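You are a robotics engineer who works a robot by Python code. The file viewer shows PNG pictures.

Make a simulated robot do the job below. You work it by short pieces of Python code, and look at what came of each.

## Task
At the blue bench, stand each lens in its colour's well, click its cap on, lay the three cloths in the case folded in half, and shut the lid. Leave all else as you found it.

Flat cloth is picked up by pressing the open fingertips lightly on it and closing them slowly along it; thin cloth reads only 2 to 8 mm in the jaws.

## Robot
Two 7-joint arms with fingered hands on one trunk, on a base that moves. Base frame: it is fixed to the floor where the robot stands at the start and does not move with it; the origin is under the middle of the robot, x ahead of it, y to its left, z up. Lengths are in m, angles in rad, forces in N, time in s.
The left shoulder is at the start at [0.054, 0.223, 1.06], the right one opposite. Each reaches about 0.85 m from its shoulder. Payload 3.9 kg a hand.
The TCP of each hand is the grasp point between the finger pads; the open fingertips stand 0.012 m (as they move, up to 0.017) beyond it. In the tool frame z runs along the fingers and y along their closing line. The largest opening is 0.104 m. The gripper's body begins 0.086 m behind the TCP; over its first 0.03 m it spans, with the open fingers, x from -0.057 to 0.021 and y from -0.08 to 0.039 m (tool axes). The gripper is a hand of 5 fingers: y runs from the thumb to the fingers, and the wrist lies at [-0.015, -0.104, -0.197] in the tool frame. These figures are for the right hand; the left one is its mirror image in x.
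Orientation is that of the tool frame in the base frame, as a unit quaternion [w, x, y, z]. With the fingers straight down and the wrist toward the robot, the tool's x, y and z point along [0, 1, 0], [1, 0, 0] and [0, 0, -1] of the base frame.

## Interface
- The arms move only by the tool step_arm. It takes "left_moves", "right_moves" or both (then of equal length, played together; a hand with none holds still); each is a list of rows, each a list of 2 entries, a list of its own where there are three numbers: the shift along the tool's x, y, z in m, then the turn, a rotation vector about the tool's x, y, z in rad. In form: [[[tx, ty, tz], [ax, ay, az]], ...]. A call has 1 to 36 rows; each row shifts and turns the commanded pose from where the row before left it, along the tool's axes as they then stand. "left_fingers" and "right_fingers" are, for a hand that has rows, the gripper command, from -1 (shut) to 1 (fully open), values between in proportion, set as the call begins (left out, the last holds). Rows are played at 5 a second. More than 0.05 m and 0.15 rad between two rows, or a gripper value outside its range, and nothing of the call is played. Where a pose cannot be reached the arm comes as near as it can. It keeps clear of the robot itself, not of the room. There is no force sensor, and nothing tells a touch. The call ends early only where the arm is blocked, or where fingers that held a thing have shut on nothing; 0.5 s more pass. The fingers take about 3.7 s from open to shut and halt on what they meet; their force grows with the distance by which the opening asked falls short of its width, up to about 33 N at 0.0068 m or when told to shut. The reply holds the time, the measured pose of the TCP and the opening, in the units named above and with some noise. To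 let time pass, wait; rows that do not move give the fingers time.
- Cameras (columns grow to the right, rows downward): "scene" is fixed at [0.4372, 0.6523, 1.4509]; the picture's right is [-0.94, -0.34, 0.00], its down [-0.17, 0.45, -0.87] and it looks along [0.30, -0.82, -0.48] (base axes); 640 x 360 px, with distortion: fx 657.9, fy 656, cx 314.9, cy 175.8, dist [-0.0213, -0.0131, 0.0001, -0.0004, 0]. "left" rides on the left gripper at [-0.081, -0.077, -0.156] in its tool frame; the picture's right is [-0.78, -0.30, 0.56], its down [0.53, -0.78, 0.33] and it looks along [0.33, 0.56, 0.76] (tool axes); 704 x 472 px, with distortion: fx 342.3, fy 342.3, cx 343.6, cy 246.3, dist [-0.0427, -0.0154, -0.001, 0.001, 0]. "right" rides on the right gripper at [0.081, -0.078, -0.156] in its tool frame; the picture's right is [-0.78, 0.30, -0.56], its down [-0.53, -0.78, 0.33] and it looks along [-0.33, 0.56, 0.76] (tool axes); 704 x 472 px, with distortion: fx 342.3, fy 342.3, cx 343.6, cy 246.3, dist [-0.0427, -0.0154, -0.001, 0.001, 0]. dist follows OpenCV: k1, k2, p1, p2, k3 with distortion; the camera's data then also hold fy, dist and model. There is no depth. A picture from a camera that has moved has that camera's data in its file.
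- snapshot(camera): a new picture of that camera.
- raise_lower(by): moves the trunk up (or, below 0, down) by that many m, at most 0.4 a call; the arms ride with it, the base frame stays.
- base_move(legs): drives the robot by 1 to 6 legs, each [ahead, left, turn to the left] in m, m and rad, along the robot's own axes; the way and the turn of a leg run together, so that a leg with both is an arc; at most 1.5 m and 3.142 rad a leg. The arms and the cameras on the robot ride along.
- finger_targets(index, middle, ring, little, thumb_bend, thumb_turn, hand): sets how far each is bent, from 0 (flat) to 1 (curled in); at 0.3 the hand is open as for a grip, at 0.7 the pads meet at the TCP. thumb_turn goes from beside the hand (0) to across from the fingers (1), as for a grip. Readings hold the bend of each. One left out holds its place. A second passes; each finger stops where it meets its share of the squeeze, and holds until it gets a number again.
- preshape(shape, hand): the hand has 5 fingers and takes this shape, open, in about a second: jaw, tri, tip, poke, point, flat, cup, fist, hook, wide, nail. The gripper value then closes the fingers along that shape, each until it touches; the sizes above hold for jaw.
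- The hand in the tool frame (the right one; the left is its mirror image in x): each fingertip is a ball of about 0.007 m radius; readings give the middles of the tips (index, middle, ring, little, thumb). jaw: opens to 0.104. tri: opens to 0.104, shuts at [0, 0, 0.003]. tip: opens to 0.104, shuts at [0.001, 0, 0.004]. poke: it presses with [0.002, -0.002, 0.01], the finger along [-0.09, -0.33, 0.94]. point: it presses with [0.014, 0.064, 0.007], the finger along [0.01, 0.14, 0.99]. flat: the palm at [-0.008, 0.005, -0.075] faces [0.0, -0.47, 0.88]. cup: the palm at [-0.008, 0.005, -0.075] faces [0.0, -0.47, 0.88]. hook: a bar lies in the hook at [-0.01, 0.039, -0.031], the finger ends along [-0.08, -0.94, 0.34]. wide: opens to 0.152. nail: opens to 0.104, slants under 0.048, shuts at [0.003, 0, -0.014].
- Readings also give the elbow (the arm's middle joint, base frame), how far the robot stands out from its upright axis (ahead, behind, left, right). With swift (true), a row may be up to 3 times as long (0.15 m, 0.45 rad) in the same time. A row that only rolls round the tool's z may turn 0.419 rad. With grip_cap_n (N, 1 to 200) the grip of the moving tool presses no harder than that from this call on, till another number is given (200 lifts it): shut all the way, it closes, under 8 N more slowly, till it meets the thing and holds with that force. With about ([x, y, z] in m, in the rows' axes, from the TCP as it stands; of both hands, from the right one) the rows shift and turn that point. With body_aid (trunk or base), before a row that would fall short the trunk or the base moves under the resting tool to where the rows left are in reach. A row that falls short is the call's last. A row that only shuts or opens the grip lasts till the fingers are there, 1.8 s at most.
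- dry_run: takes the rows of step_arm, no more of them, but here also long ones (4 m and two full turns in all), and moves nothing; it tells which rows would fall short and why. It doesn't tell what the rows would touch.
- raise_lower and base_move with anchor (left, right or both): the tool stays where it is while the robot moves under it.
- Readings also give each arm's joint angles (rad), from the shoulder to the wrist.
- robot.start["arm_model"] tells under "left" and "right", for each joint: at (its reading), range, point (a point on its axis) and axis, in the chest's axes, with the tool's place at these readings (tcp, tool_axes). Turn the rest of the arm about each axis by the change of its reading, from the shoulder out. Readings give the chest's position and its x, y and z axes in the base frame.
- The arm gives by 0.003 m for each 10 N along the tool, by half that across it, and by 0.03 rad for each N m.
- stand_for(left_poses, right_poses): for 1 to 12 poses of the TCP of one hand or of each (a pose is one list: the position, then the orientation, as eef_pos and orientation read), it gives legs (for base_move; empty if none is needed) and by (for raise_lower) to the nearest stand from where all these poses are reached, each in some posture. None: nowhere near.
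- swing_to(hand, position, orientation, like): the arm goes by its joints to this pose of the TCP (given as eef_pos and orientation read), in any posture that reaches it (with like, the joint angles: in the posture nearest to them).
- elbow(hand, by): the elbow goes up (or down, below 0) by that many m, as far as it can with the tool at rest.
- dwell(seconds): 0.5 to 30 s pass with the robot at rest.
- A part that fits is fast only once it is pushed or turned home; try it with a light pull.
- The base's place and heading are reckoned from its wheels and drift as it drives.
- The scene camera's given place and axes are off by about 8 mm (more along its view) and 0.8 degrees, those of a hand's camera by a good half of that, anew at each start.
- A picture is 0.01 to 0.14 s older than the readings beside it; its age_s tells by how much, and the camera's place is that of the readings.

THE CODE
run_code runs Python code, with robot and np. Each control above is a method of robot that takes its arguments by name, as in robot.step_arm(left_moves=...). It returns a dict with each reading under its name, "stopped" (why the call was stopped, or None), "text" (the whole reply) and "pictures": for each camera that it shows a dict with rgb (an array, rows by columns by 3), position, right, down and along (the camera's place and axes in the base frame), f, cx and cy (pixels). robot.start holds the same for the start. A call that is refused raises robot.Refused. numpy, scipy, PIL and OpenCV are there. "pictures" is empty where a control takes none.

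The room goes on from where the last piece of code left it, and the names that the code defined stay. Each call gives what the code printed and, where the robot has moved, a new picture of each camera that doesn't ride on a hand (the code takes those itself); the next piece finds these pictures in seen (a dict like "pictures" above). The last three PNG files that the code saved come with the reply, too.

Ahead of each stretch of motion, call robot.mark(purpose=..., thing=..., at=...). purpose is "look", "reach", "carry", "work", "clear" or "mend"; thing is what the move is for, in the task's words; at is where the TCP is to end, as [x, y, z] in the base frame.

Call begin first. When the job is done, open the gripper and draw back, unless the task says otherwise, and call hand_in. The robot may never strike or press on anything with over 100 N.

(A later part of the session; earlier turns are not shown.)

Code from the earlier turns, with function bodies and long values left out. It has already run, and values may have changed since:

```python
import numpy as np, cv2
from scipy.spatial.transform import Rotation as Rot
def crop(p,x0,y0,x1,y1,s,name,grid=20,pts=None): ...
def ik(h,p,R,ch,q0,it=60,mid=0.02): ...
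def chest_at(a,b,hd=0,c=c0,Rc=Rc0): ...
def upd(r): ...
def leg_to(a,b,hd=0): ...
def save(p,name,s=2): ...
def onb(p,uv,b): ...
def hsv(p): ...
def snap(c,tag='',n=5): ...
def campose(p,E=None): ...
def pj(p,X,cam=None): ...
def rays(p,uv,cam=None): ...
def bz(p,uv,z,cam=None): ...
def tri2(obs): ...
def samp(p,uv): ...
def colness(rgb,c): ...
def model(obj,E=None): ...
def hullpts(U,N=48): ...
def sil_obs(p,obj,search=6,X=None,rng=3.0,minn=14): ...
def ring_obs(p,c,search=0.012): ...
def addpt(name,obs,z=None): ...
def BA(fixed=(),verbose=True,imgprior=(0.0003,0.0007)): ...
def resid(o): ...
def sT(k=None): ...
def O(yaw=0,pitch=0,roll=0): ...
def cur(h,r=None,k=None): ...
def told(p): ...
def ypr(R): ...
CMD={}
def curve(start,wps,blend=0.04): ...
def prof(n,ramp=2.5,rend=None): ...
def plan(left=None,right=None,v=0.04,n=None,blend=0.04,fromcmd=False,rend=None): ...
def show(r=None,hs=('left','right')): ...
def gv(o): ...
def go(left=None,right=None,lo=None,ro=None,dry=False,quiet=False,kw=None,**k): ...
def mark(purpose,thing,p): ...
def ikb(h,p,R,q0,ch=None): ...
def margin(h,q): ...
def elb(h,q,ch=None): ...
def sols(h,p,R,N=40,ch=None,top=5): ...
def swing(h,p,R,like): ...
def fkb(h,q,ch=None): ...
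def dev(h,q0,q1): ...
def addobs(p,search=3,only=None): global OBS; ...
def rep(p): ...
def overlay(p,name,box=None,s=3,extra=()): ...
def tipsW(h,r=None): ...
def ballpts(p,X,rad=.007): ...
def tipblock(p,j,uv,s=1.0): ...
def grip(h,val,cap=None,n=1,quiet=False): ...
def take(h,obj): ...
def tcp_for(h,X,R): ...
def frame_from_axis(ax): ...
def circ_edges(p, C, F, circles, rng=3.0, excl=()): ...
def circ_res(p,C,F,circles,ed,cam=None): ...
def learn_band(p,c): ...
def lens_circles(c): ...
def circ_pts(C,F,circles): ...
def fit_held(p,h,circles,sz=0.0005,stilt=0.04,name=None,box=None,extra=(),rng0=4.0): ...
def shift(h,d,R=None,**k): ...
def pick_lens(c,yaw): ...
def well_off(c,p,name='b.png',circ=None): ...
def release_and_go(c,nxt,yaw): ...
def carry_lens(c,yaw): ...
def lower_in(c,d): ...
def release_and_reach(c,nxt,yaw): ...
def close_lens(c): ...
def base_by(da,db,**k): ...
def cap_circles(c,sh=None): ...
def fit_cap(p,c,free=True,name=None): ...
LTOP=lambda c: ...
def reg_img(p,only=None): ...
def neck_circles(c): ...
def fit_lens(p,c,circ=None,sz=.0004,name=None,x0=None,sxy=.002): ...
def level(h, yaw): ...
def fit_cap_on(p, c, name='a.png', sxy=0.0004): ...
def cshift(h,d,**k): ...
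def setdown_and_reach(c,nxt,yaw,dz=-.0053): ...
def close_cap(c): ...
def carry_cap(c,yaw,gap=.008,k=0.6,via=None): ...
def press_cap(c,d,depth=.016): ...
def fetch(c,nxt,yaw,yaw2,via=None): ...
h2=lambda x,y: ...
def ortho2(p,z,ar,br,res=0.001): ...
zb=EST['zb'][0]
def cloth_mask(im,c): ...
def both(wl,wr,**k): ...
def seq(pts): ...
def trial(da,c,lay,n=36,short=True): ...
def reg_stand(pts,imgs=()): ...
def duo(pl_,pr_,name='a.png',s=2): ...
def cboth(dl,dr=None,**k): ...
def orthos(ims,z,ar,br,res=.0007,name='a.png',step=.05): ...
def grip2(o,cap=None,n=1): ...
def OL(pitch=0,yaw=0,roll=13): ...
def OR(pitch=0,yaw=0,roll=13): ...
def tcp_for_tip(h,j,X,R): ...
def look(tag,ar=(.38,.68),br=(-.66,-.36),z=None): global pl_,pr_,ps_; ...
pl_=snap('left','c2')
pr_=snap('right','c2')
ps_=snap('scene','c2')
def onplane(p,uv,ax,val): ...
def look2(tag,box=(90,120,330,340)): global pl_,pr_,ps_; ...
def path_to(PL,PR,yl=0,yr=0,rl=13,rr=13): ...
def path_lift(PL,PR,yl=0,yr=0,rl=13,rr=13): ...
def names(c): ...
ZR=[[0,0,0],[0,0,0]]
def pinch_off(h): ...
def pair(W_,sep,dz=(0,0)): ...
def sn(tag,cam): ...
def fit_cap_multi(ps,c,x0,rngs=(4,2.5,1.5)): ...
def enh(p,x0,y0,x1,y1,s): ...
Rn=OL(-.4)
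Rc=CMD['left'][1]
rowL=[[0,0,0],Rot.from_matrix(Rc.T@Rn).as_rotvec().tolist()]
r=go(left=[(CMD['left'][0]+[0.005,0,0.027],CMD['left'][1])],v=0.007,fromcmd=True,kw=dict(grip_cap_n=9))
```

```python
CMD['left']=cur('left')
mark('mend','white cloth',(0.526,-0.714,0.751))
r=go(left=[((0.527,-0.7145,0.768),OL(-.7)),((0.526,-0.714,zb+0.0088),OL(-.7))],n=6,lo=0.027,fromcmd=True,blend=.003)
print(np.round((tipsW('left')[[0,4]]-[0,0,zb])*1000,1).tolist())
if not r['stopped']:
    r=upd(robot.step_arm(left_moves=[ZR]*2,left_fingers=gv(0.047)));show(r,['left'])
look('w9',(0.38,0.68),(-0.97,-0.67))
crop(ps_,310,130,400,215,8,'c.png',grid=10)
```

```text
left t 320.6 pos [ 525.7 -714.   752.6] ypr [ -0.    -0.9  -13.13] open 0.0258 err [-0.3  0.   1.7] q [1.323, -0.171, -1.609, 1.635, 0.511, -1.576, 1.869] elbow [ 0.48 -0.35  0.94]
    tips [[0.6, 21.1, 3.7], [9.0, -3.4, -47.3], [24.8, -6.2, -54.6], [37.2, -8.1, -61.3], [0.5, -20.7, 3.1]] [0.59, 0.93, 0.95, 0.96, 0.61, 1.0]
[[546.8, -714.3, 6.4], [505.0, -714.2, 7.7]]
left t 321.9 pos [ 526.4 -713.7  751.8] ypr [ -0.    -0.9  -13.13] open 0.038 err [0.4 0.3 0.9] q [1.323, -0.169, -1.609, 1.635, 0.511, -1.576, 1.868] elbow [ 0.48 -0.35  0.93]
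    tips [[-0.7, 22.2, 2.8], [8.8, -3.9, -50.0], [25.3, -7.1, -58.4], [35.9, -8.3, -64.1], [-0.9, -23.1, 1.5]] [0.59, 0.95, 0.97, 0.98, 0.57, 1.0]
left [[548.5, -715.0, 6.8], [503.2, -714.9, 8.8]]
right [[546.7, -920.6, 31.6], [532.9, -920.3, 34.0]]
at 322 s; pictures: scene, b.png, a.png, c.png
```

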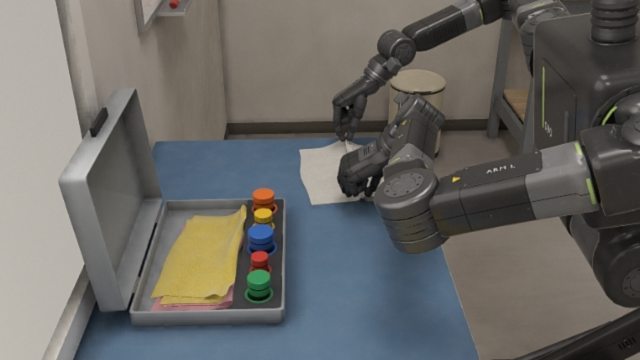

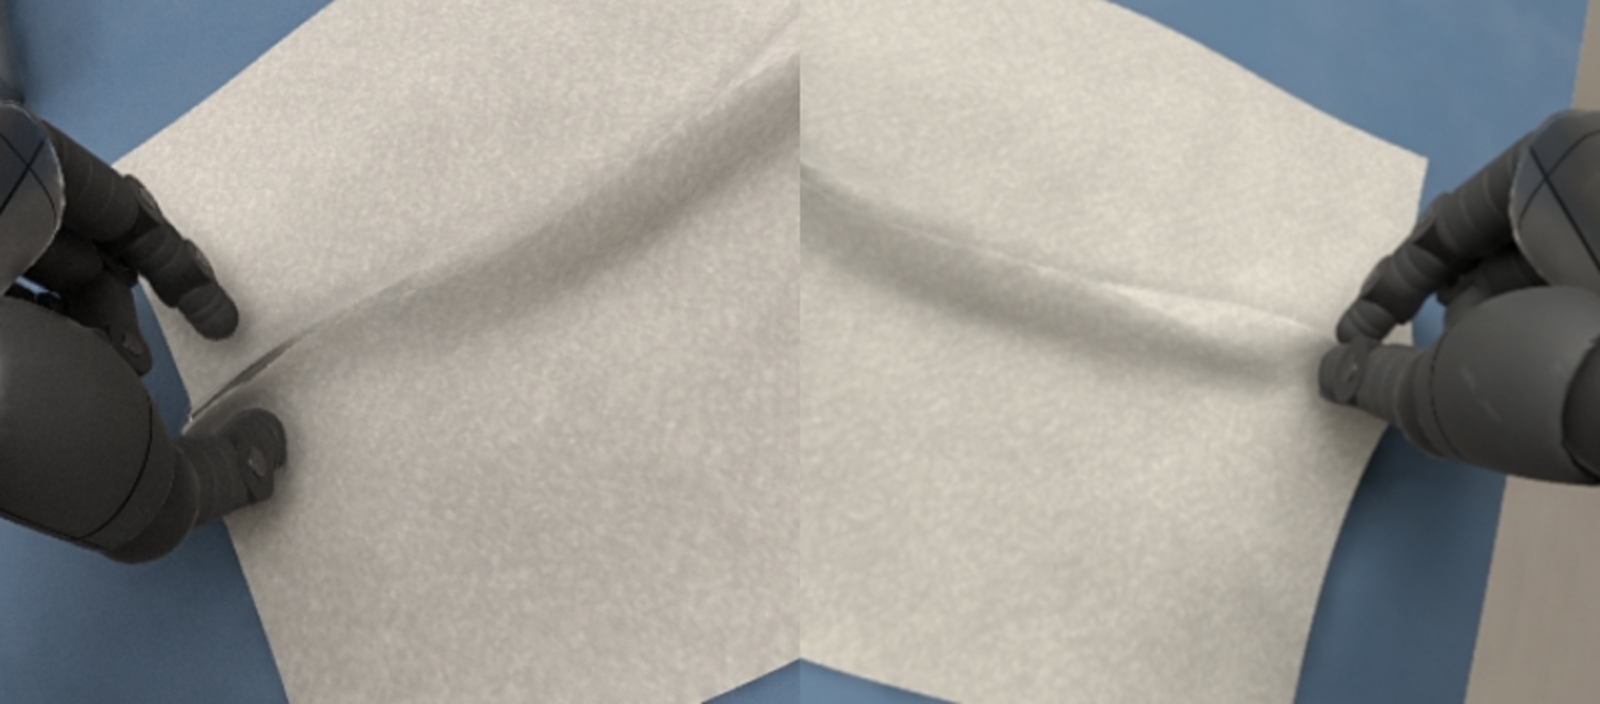

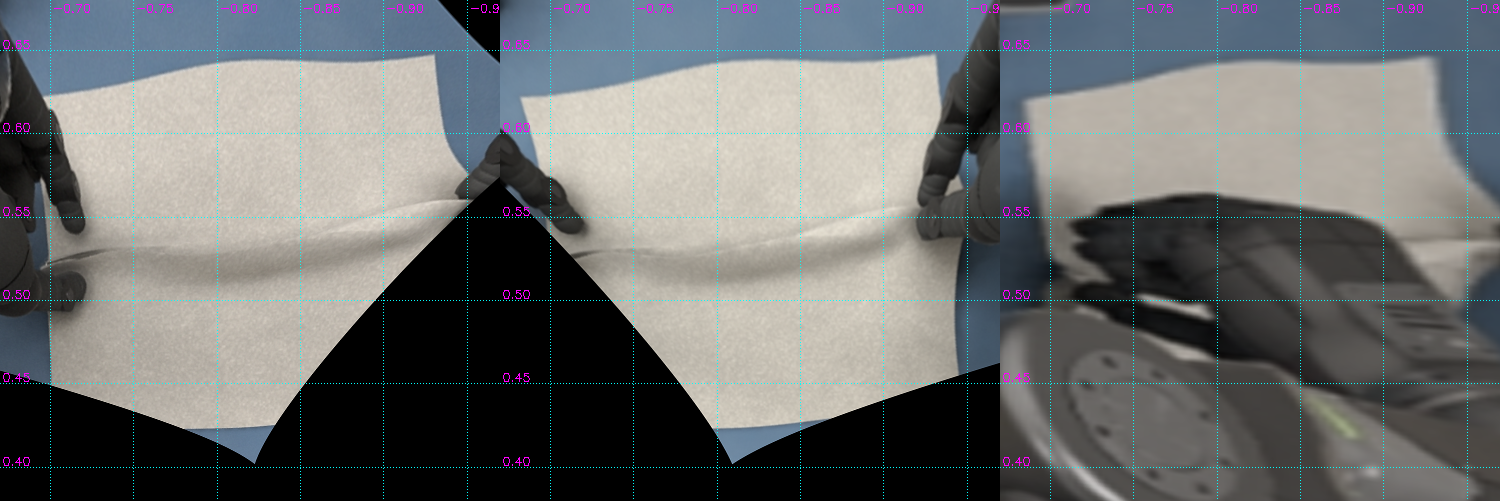

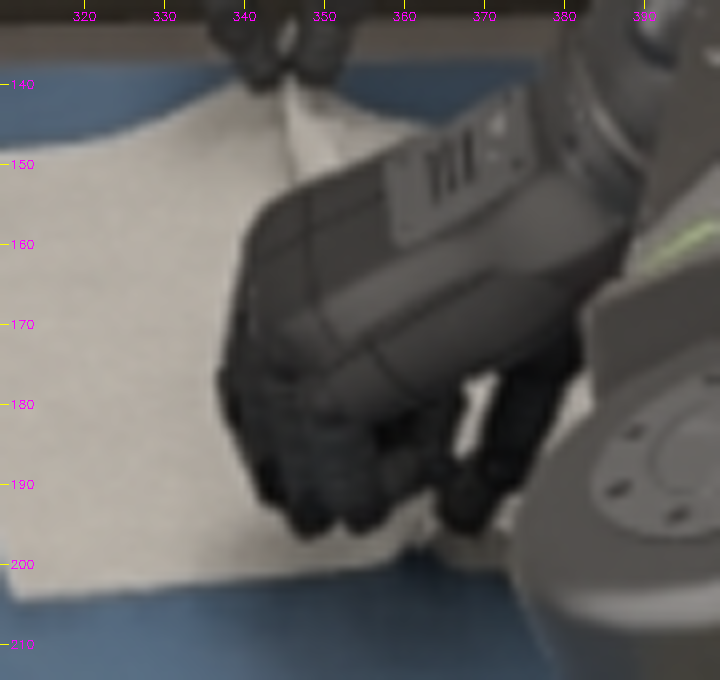

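```python
def enh2(p,x0,y0,x1,y1,s,name):
    q=dict(p);im=p['rgb'].astype(float);q['rgb']=(np.clip((im-30)/(225-30),0,1)**1.4*255).astype('u1');crop(q,x0,y0,x1,y1,s,name,grid=10)
enh2(pl_,295,250,435,360,8,'a.png');enh2(pr_,0,100,120,220,8,'b.png');enh2(ps_,340,180,385,212,22,'c.png')
```

```text
at 322 s; pictures: a.png, b.png, c.png
```

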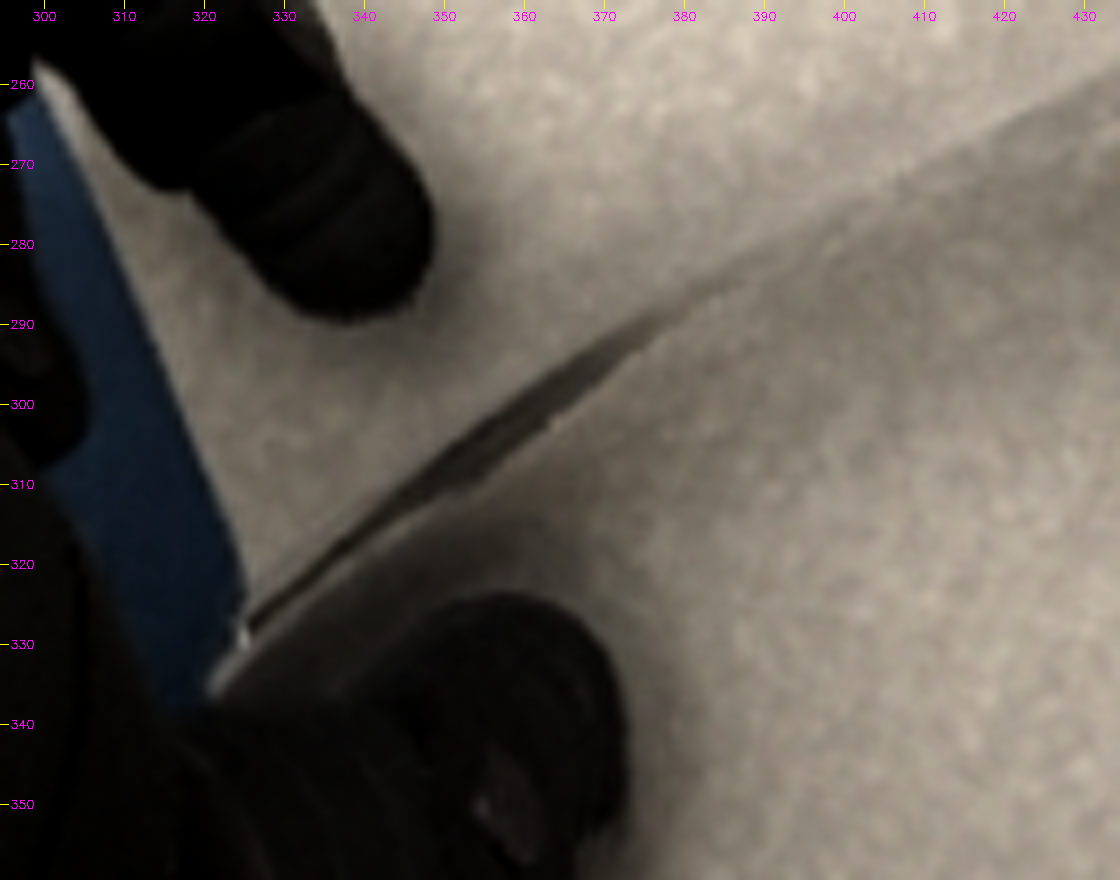

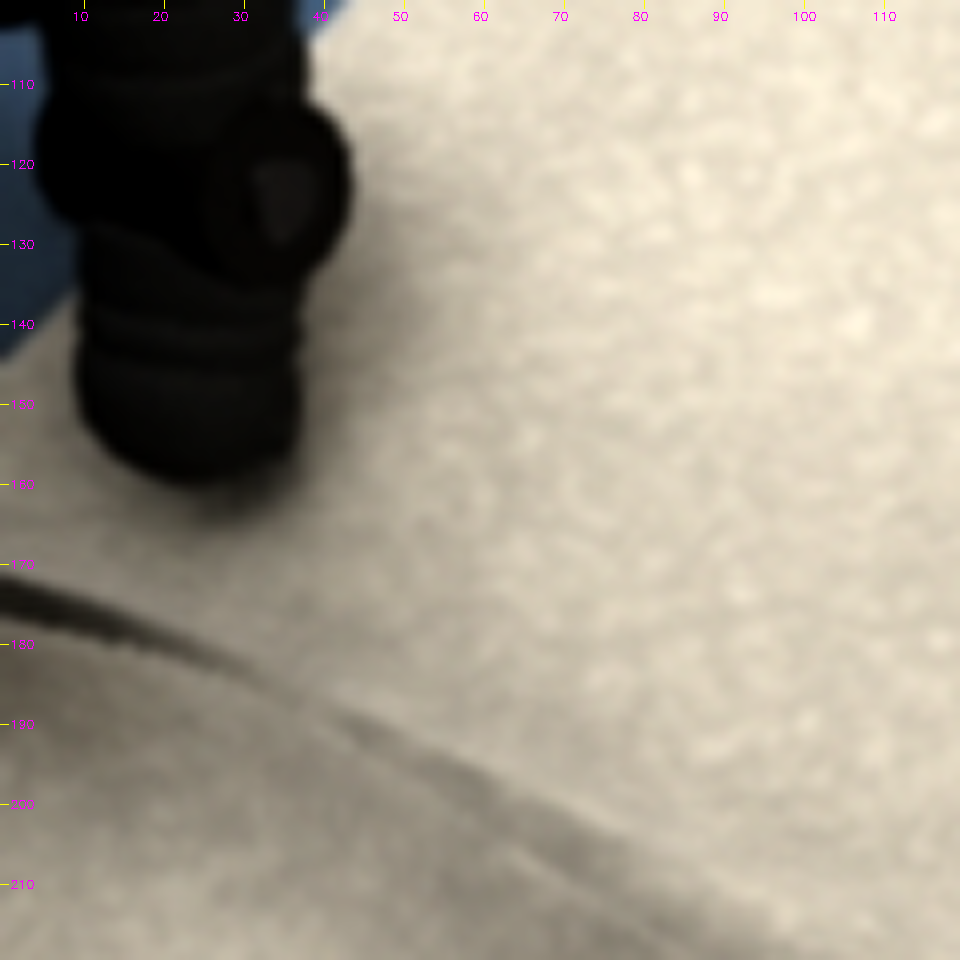

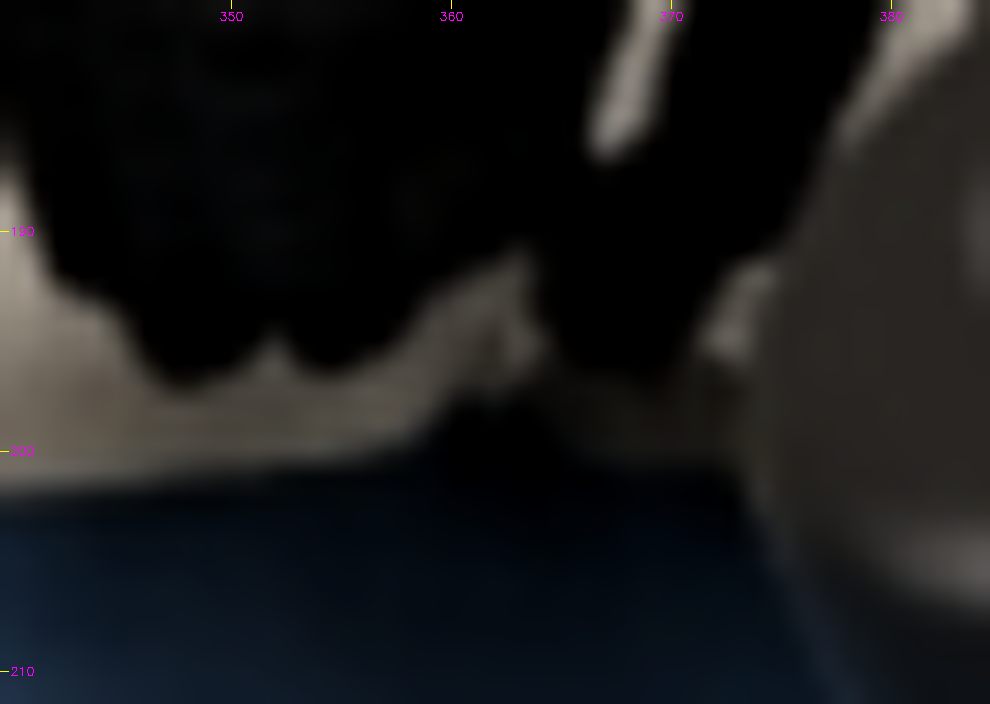

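```python
r=upd(robot.finger_targets(thumb_bend=0.74,hand='left'));show(r,['left'])
look('wa',(0.38,0.68),(-0.97,-0.67))
enh2(pl_,295,250,435,360,8,'c.png')
```

```text
left t 323.6 pos [ 525.9 -713.6  751.8] ypr [ -0.    -0.9  -13.13] open 0.0042 err [-0.1  0.4  0.9] q [1.323, -0.169, -1.611, 1.635, 0.511, -1.576, 1.869] elbow [ 0.48 -0.35  0.93]
    tips [[-0.6, 17.3, 2.9], [7.8, -2.6, -55.3], [25.0, -5.9, -62.1], [36.7, -6.2, -67.2], [-2.4, -1.2, 1.3]] [0.62, 0.98, 0.99, 1.0, 0.74, 1.0]
left [[543.1, -714.9, 6.8], [524.6, -716.3, 9.0]]
right [[546.5, -920.6, 31.8], [532.7, -920.4, 34.2]]
at 324 s; pictures: scene, b.png, a.png, c.png
```

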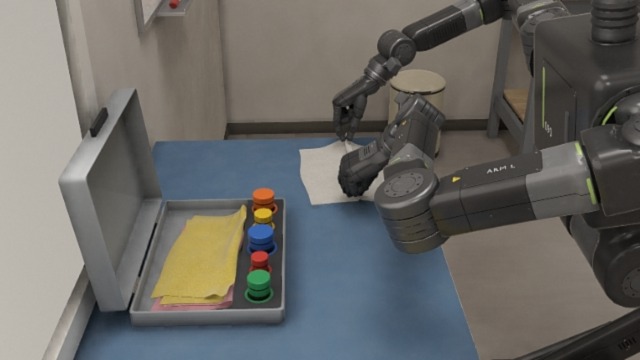

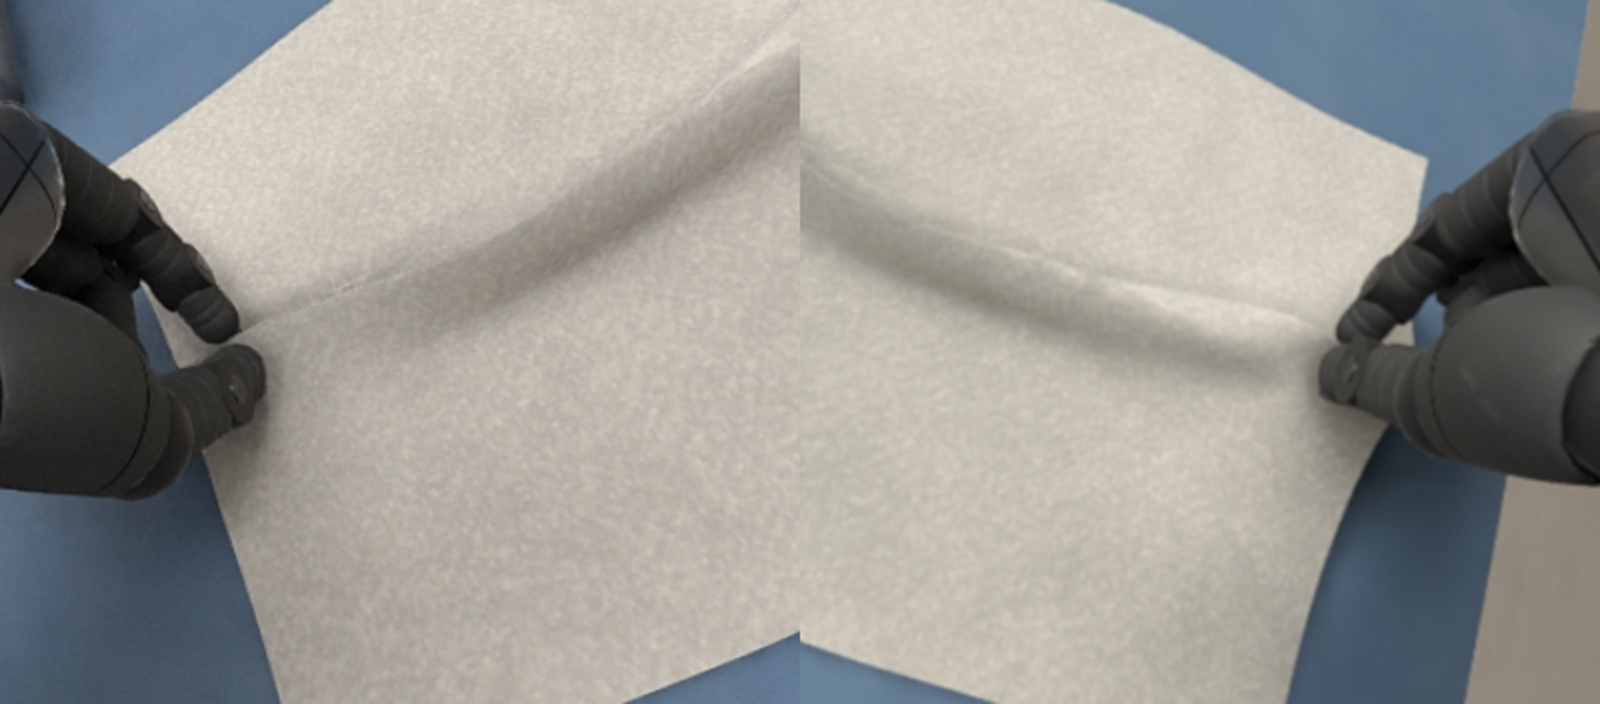

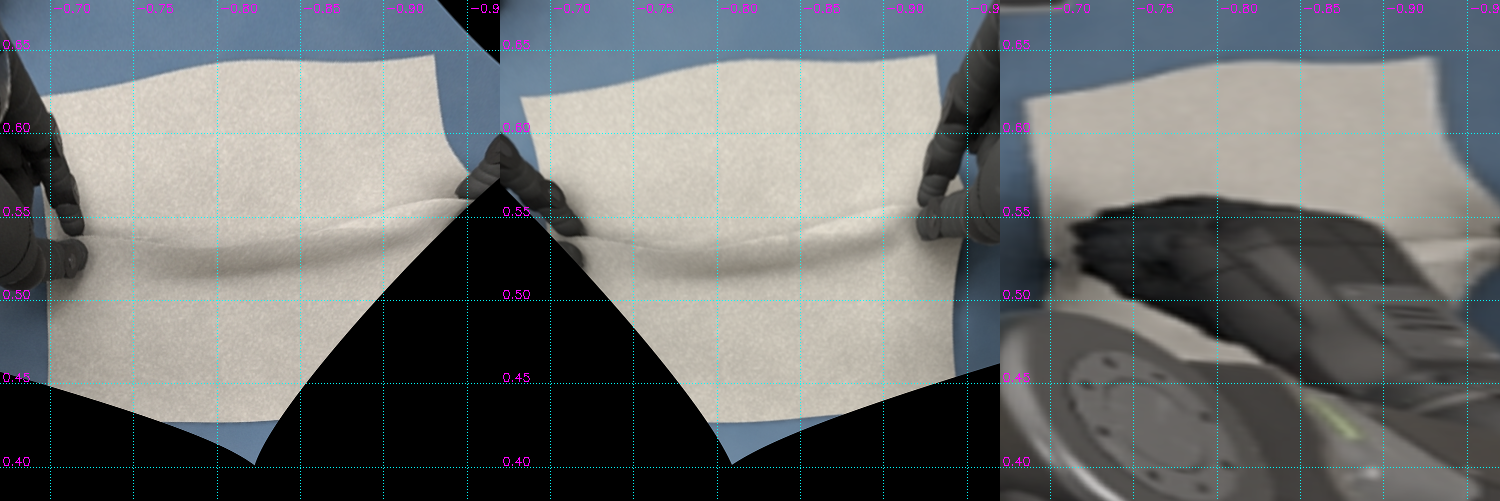

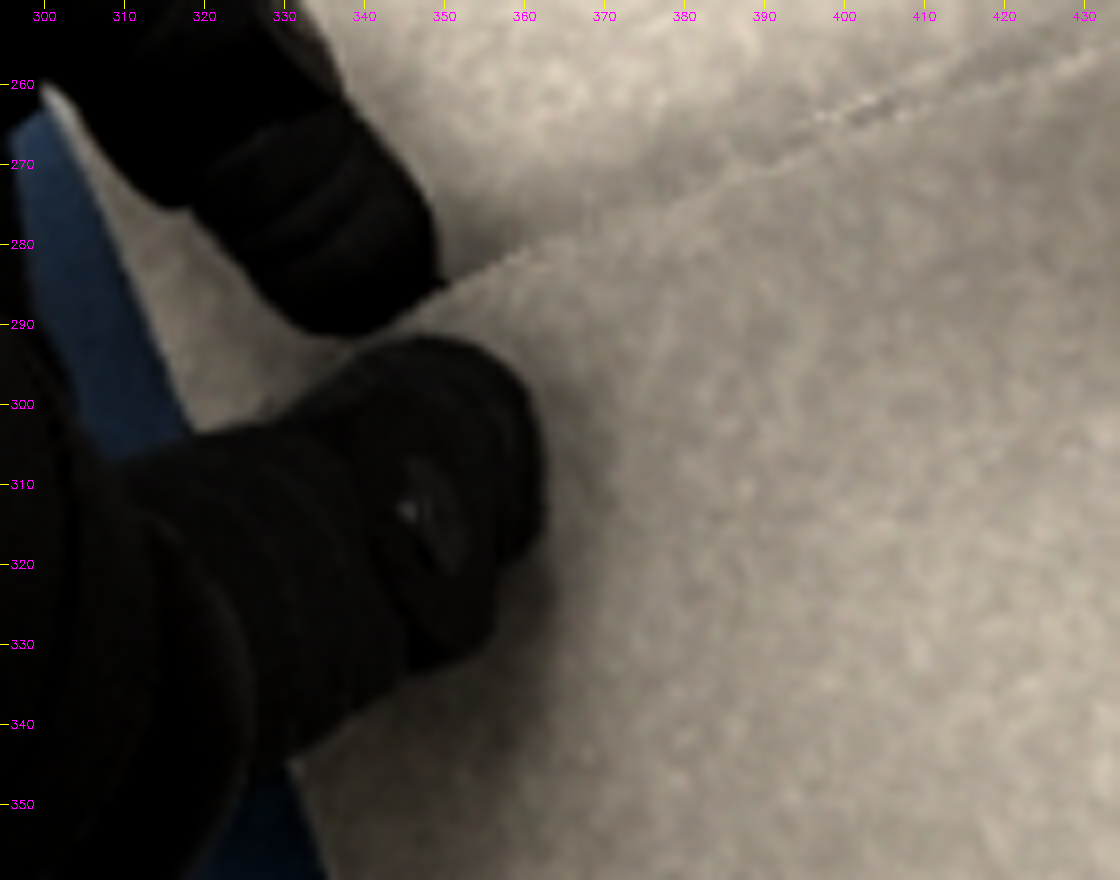

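```python
r=upd(robot.step_arm(left_moves=[ZR]*2,left_fingers=-1,grip_cap_n=8));show(r,['left'])
look('wb',(0.38,0.68),(-0.97,-0.67))
enh2(pl_,295,250,435,360,8,'c.png')
```

```text
left t 325.6 pos [ 526.2 -714.1  754.3] ypr [  0.01  -0.84 -13.22] open 0.0 err [ 0.2 -0.1  3.4] q [1.325, -0.169, -1.606, 1.635, 0.511, -1.578, 1.869] elbow [ 0.48 -0.35  0.94]
    tips [[0.6, 13.2, 4.7], [8.4, -2.0, -53.3], [24.6, -7.7, -63.4], [36.0, -8.0, -67.4], [-0.5, -2.1, 3.8]] [0.64, 0.97, 1.0, 1.0, 0.32, 1.0]
left [[539.3, -714.6, 7.3], [524.1, -715.4, 8.7]]
right [[546.2, -920.6, 31.8], [532.5, -920.4, 34.2]]
at 326 s; pictures: scene, b.png, a.png, c.png
```

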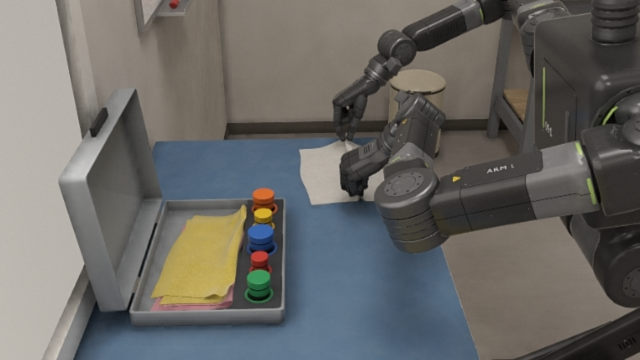

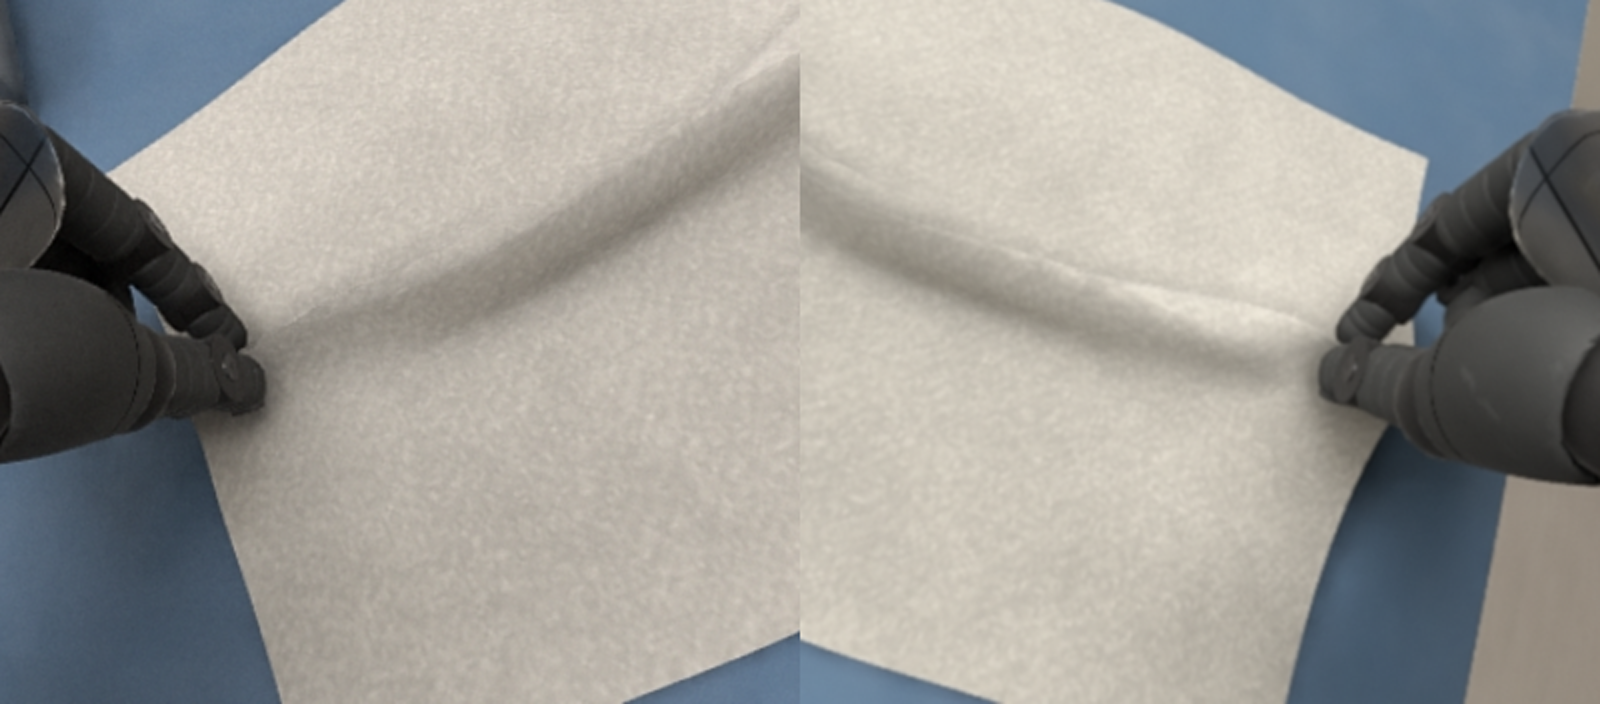

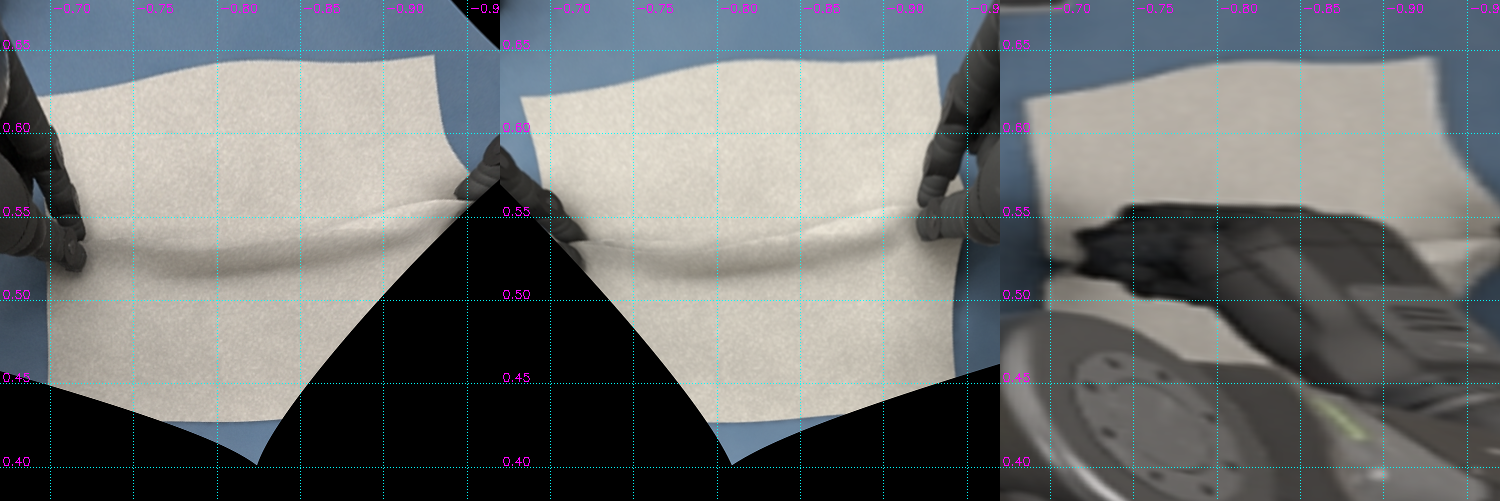

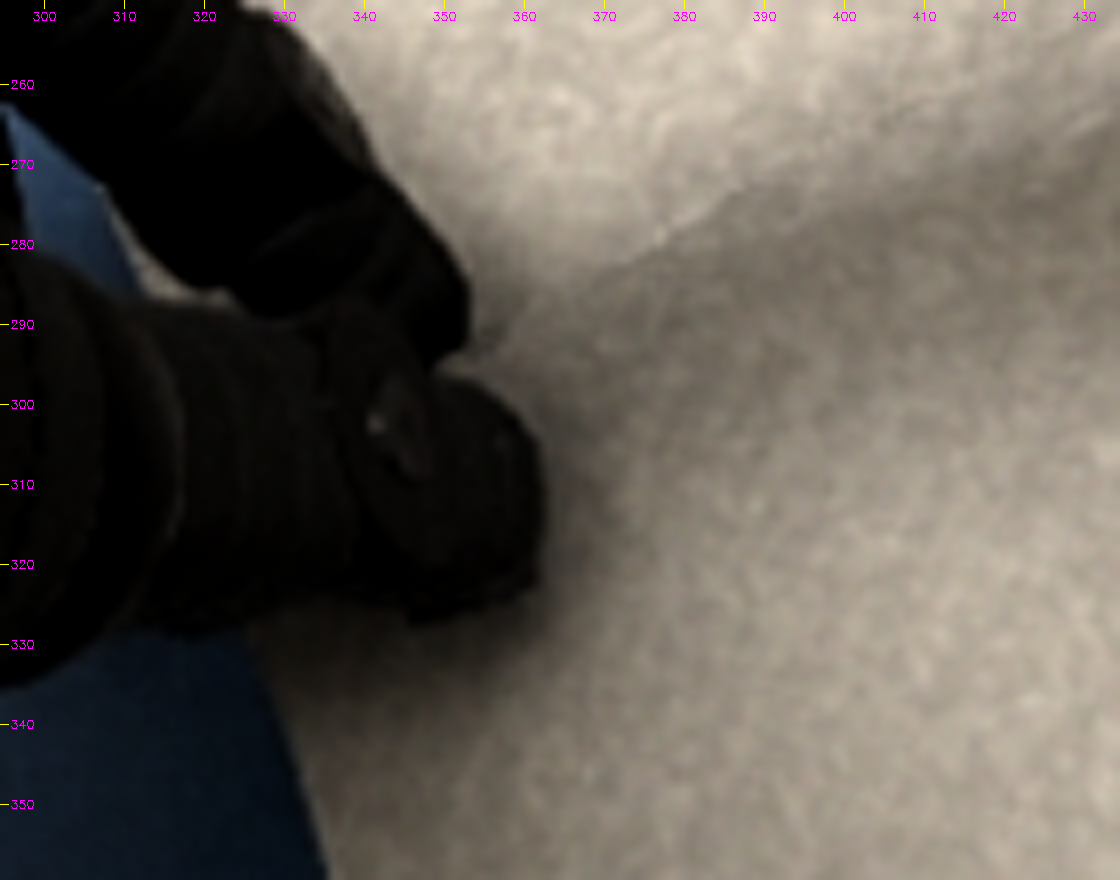

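```python
r=go(left=[(CMD['left'][0]+[0.003,0,0.027],CMD['left'][1])],v=0.006,fromcmd=True)
look('wc',(0.38,0.68),(-0.97,-0.67))
crop(ps_,310,130,400,215,8,'c.png',grid=10)
```

```text
left t 327.5 pos [ 529.4 -714.1  777.9] ypr [  0.    -0.87 -12.97] open 0.0 err [ 0.4 -0.1  0. ] q [1.367, -0.173, -1.567, 1.653, 0.559, -1.611, 1.852] elbow [ 0.48 -0.35  0.95]
    tips [[-1.2, 11.7, 4.7], [8.8, -2.0, -57.7], [25.6, -4.5, -65.0], [36.8, -5.3, -71.0], [-0.5, -2.1, 3.8]] [0.65, 1.0, 1.0, 1.0, 0.32, 1.0]
left [[541.0, -716.4, 31.3], [527.3, -715.5, 32.3]]
right [[546.7, -920.7, 31.7], [533.0, -920.5, 34.1]]
at 328 s; pictures: scene, b.png, a.png, c.png
```

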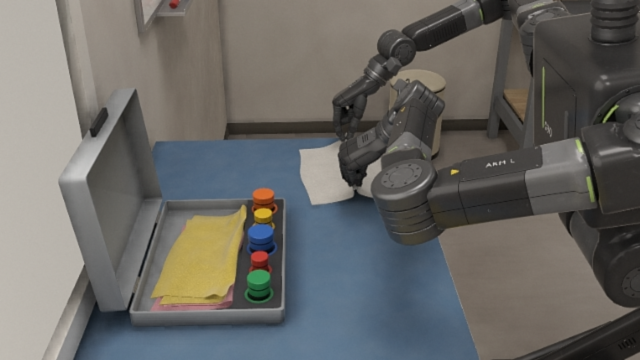

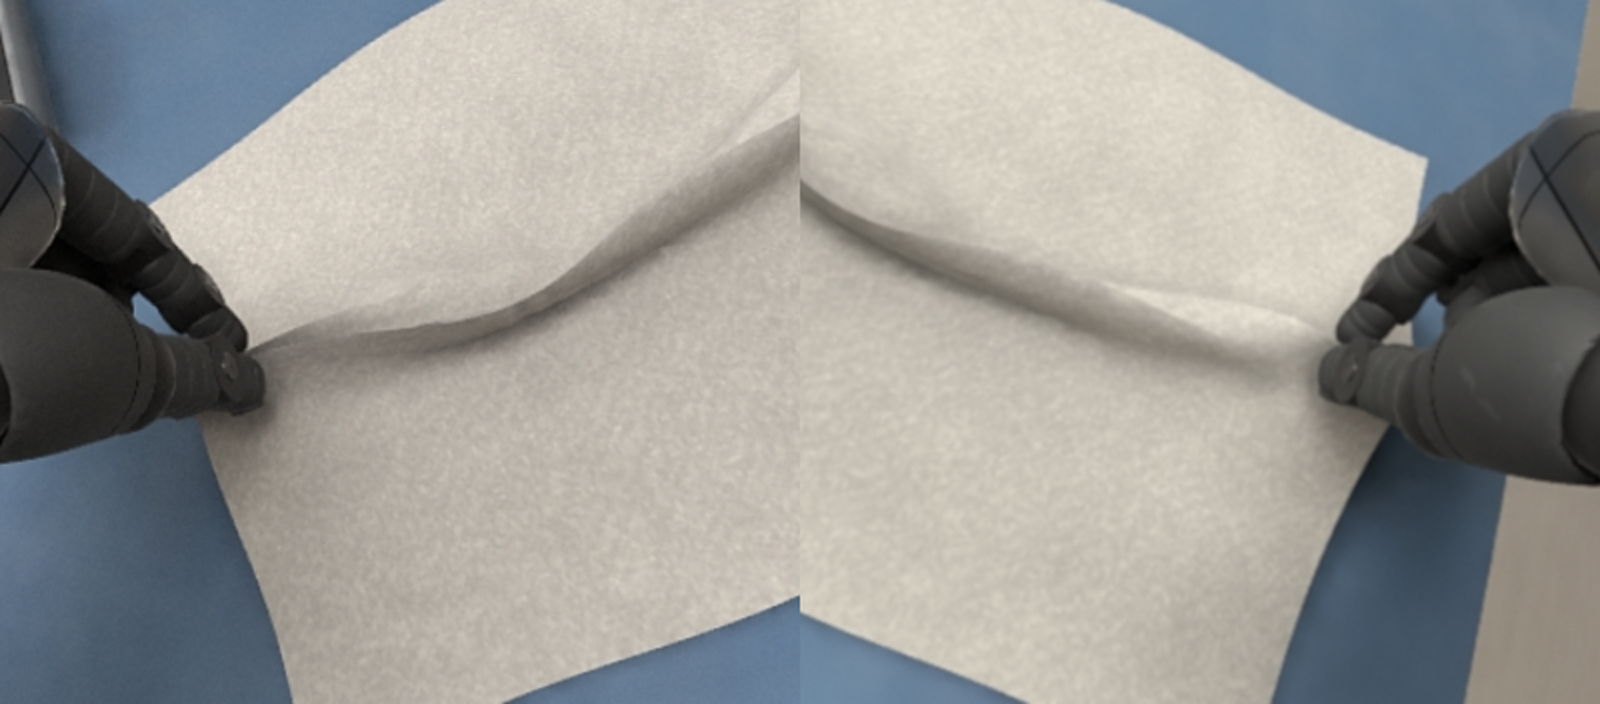

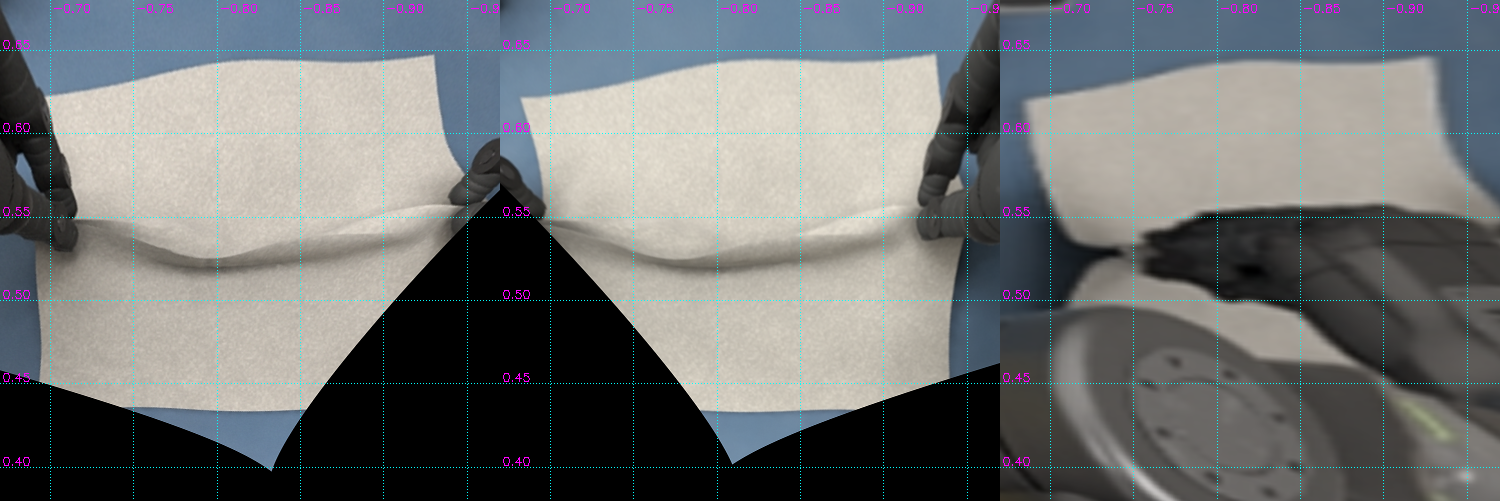

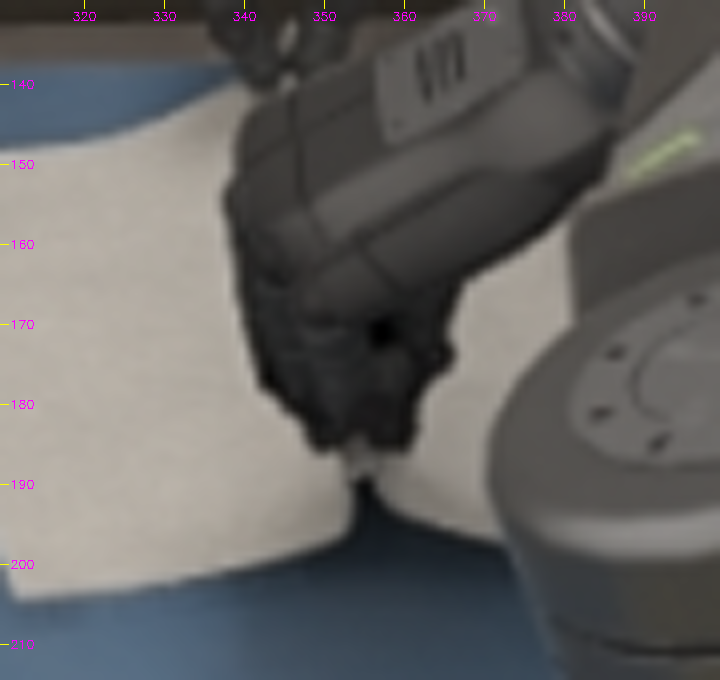

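```python
CMD['right']=cur('right')
SEP=0.2045;cb=-0.818
WY=[((0.542,cb,0.83),0),((0.562,cb+.005,0.875),0),((0.59,cb+.06,0.92),3),((0.615,-0.58,0.945),6),((0.63,-0.503,0.955),8)]
wl,wr=pair(WY,SEP-0.003)
_=both(wl,wr,v=0.019,fromcmd=True,rend=4,dry=True)
mark('carry','white cloth',wr[-1][0])
r=both(wl,wr,v=0.019,fromcmd=True,rend=4)
look2('wd',(240,120,400,300))
```

```text
26 rows: every row is in reach
left fingertips at the last pose, as now bent (base frame): [[0.741, -0.141, 0.951], [0.712, -0.126, 1.007], [0.704, -0.111, 1.01], [0.698, -0.1, 1.013], [0.728, -0.145, 0.949]]
right fingertips at the last pose, as now bent (base frame): [[0.814, -0.327, 0.952], [0.796, -0.357, 1.007], [0.801, -0.375, 1.01], [0.804, -0.387, 1.012], [0.8, -0.331, 0.952]]
left t 334.1 pos [ 625.9 -401.2  953.3] ypr [ -0.04   7.65 -13.19] open 0.0 err [ 0.6  0.2 -0.8] q [1.775, 0.824, -1.386, 2.192, 0.997, -1.379, 1.47] elbow [ 0.43 -0.05  1.08]
    tips [[-1.2, 11.7, 4.7], [8.8, -2.0, -57.7], [25.6, -4.5, -65.0], [36.8, -5.3, -71.0], [-0.5, -2.1, 3.8]] [0.65, 1.0, 1.0, 1.0, 0.32, 1.0]
right t 334.1 pos [ 619.6 -603.4  953.2] ypr [-0.15  7.77 13.13] open 0.0027 err [-0.7  0.4 -0.4] q [1.676, 0.808, -1.269, 2.206, 0.972, -1.442, 1.422] elbow [ 0.42 -0.95  1.05]
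    tips [[-0.3, 16.7, 3.9], [-8.0, -2.4, -57.1], [-24.9, -4.6, -64.5], [-37.1, -4.6, -70.5], [0.5, 2.9, 1.7]] [0.62, 1.0, 1.0, 1.0, 0.7, 1.0]
at 334 s; pictures: scene, b.png, a.png
```

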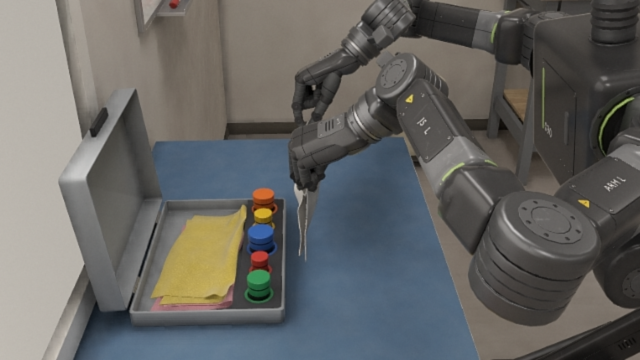

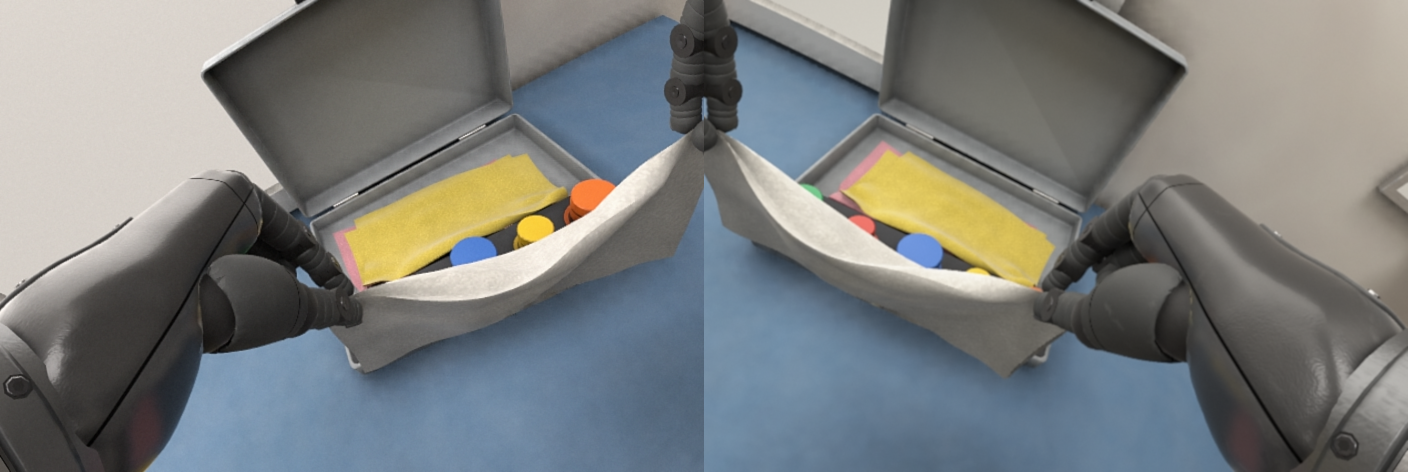

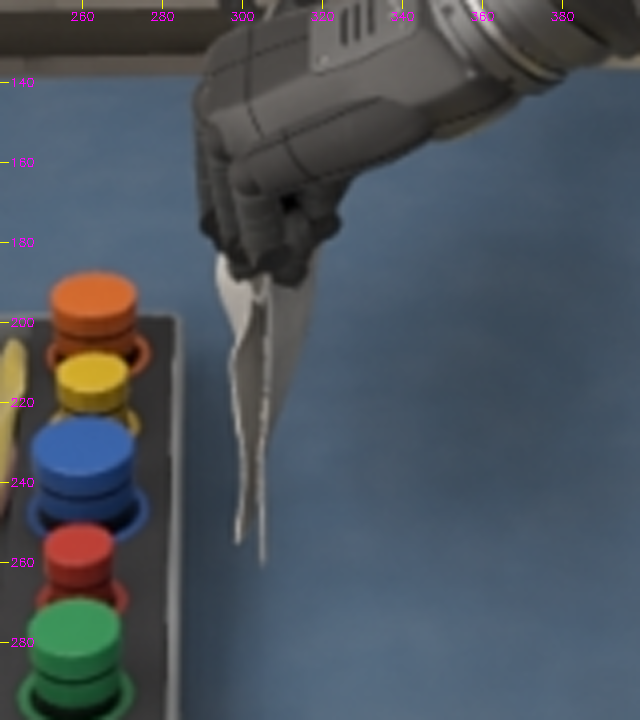

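```python
print(tri2([(pl_,(365,373)),(pr_,(22,227)),(ps_,(305,260.5))]))
print(tri2([(pr_,(303,378)),(pl_,(674,255))]))
for b_ in(-0.375,-0.385):print(onplane(ps_,(299,255),1,b_))
crop(pl_,330,110,704,400,4,'a.png');crop(pr_,0,110,380,400,4,'b.png')
```

```text
(array([ 0.63305419, -0.37222746,  0.83638271]), [[1.5, -2.0], [-1.8, -1.1], [0.6, 0.6]])
(array([ 0.62068472, -0.62154708,  0.82718574]), [[-0.4, 0.8], [-0.5, -0.8]])
[ 0.64298234 -0.375       0.84591328]
[ 0.6430965  -0.385       0.83857254]
at 334 s; pictures: a.png, b.png
```

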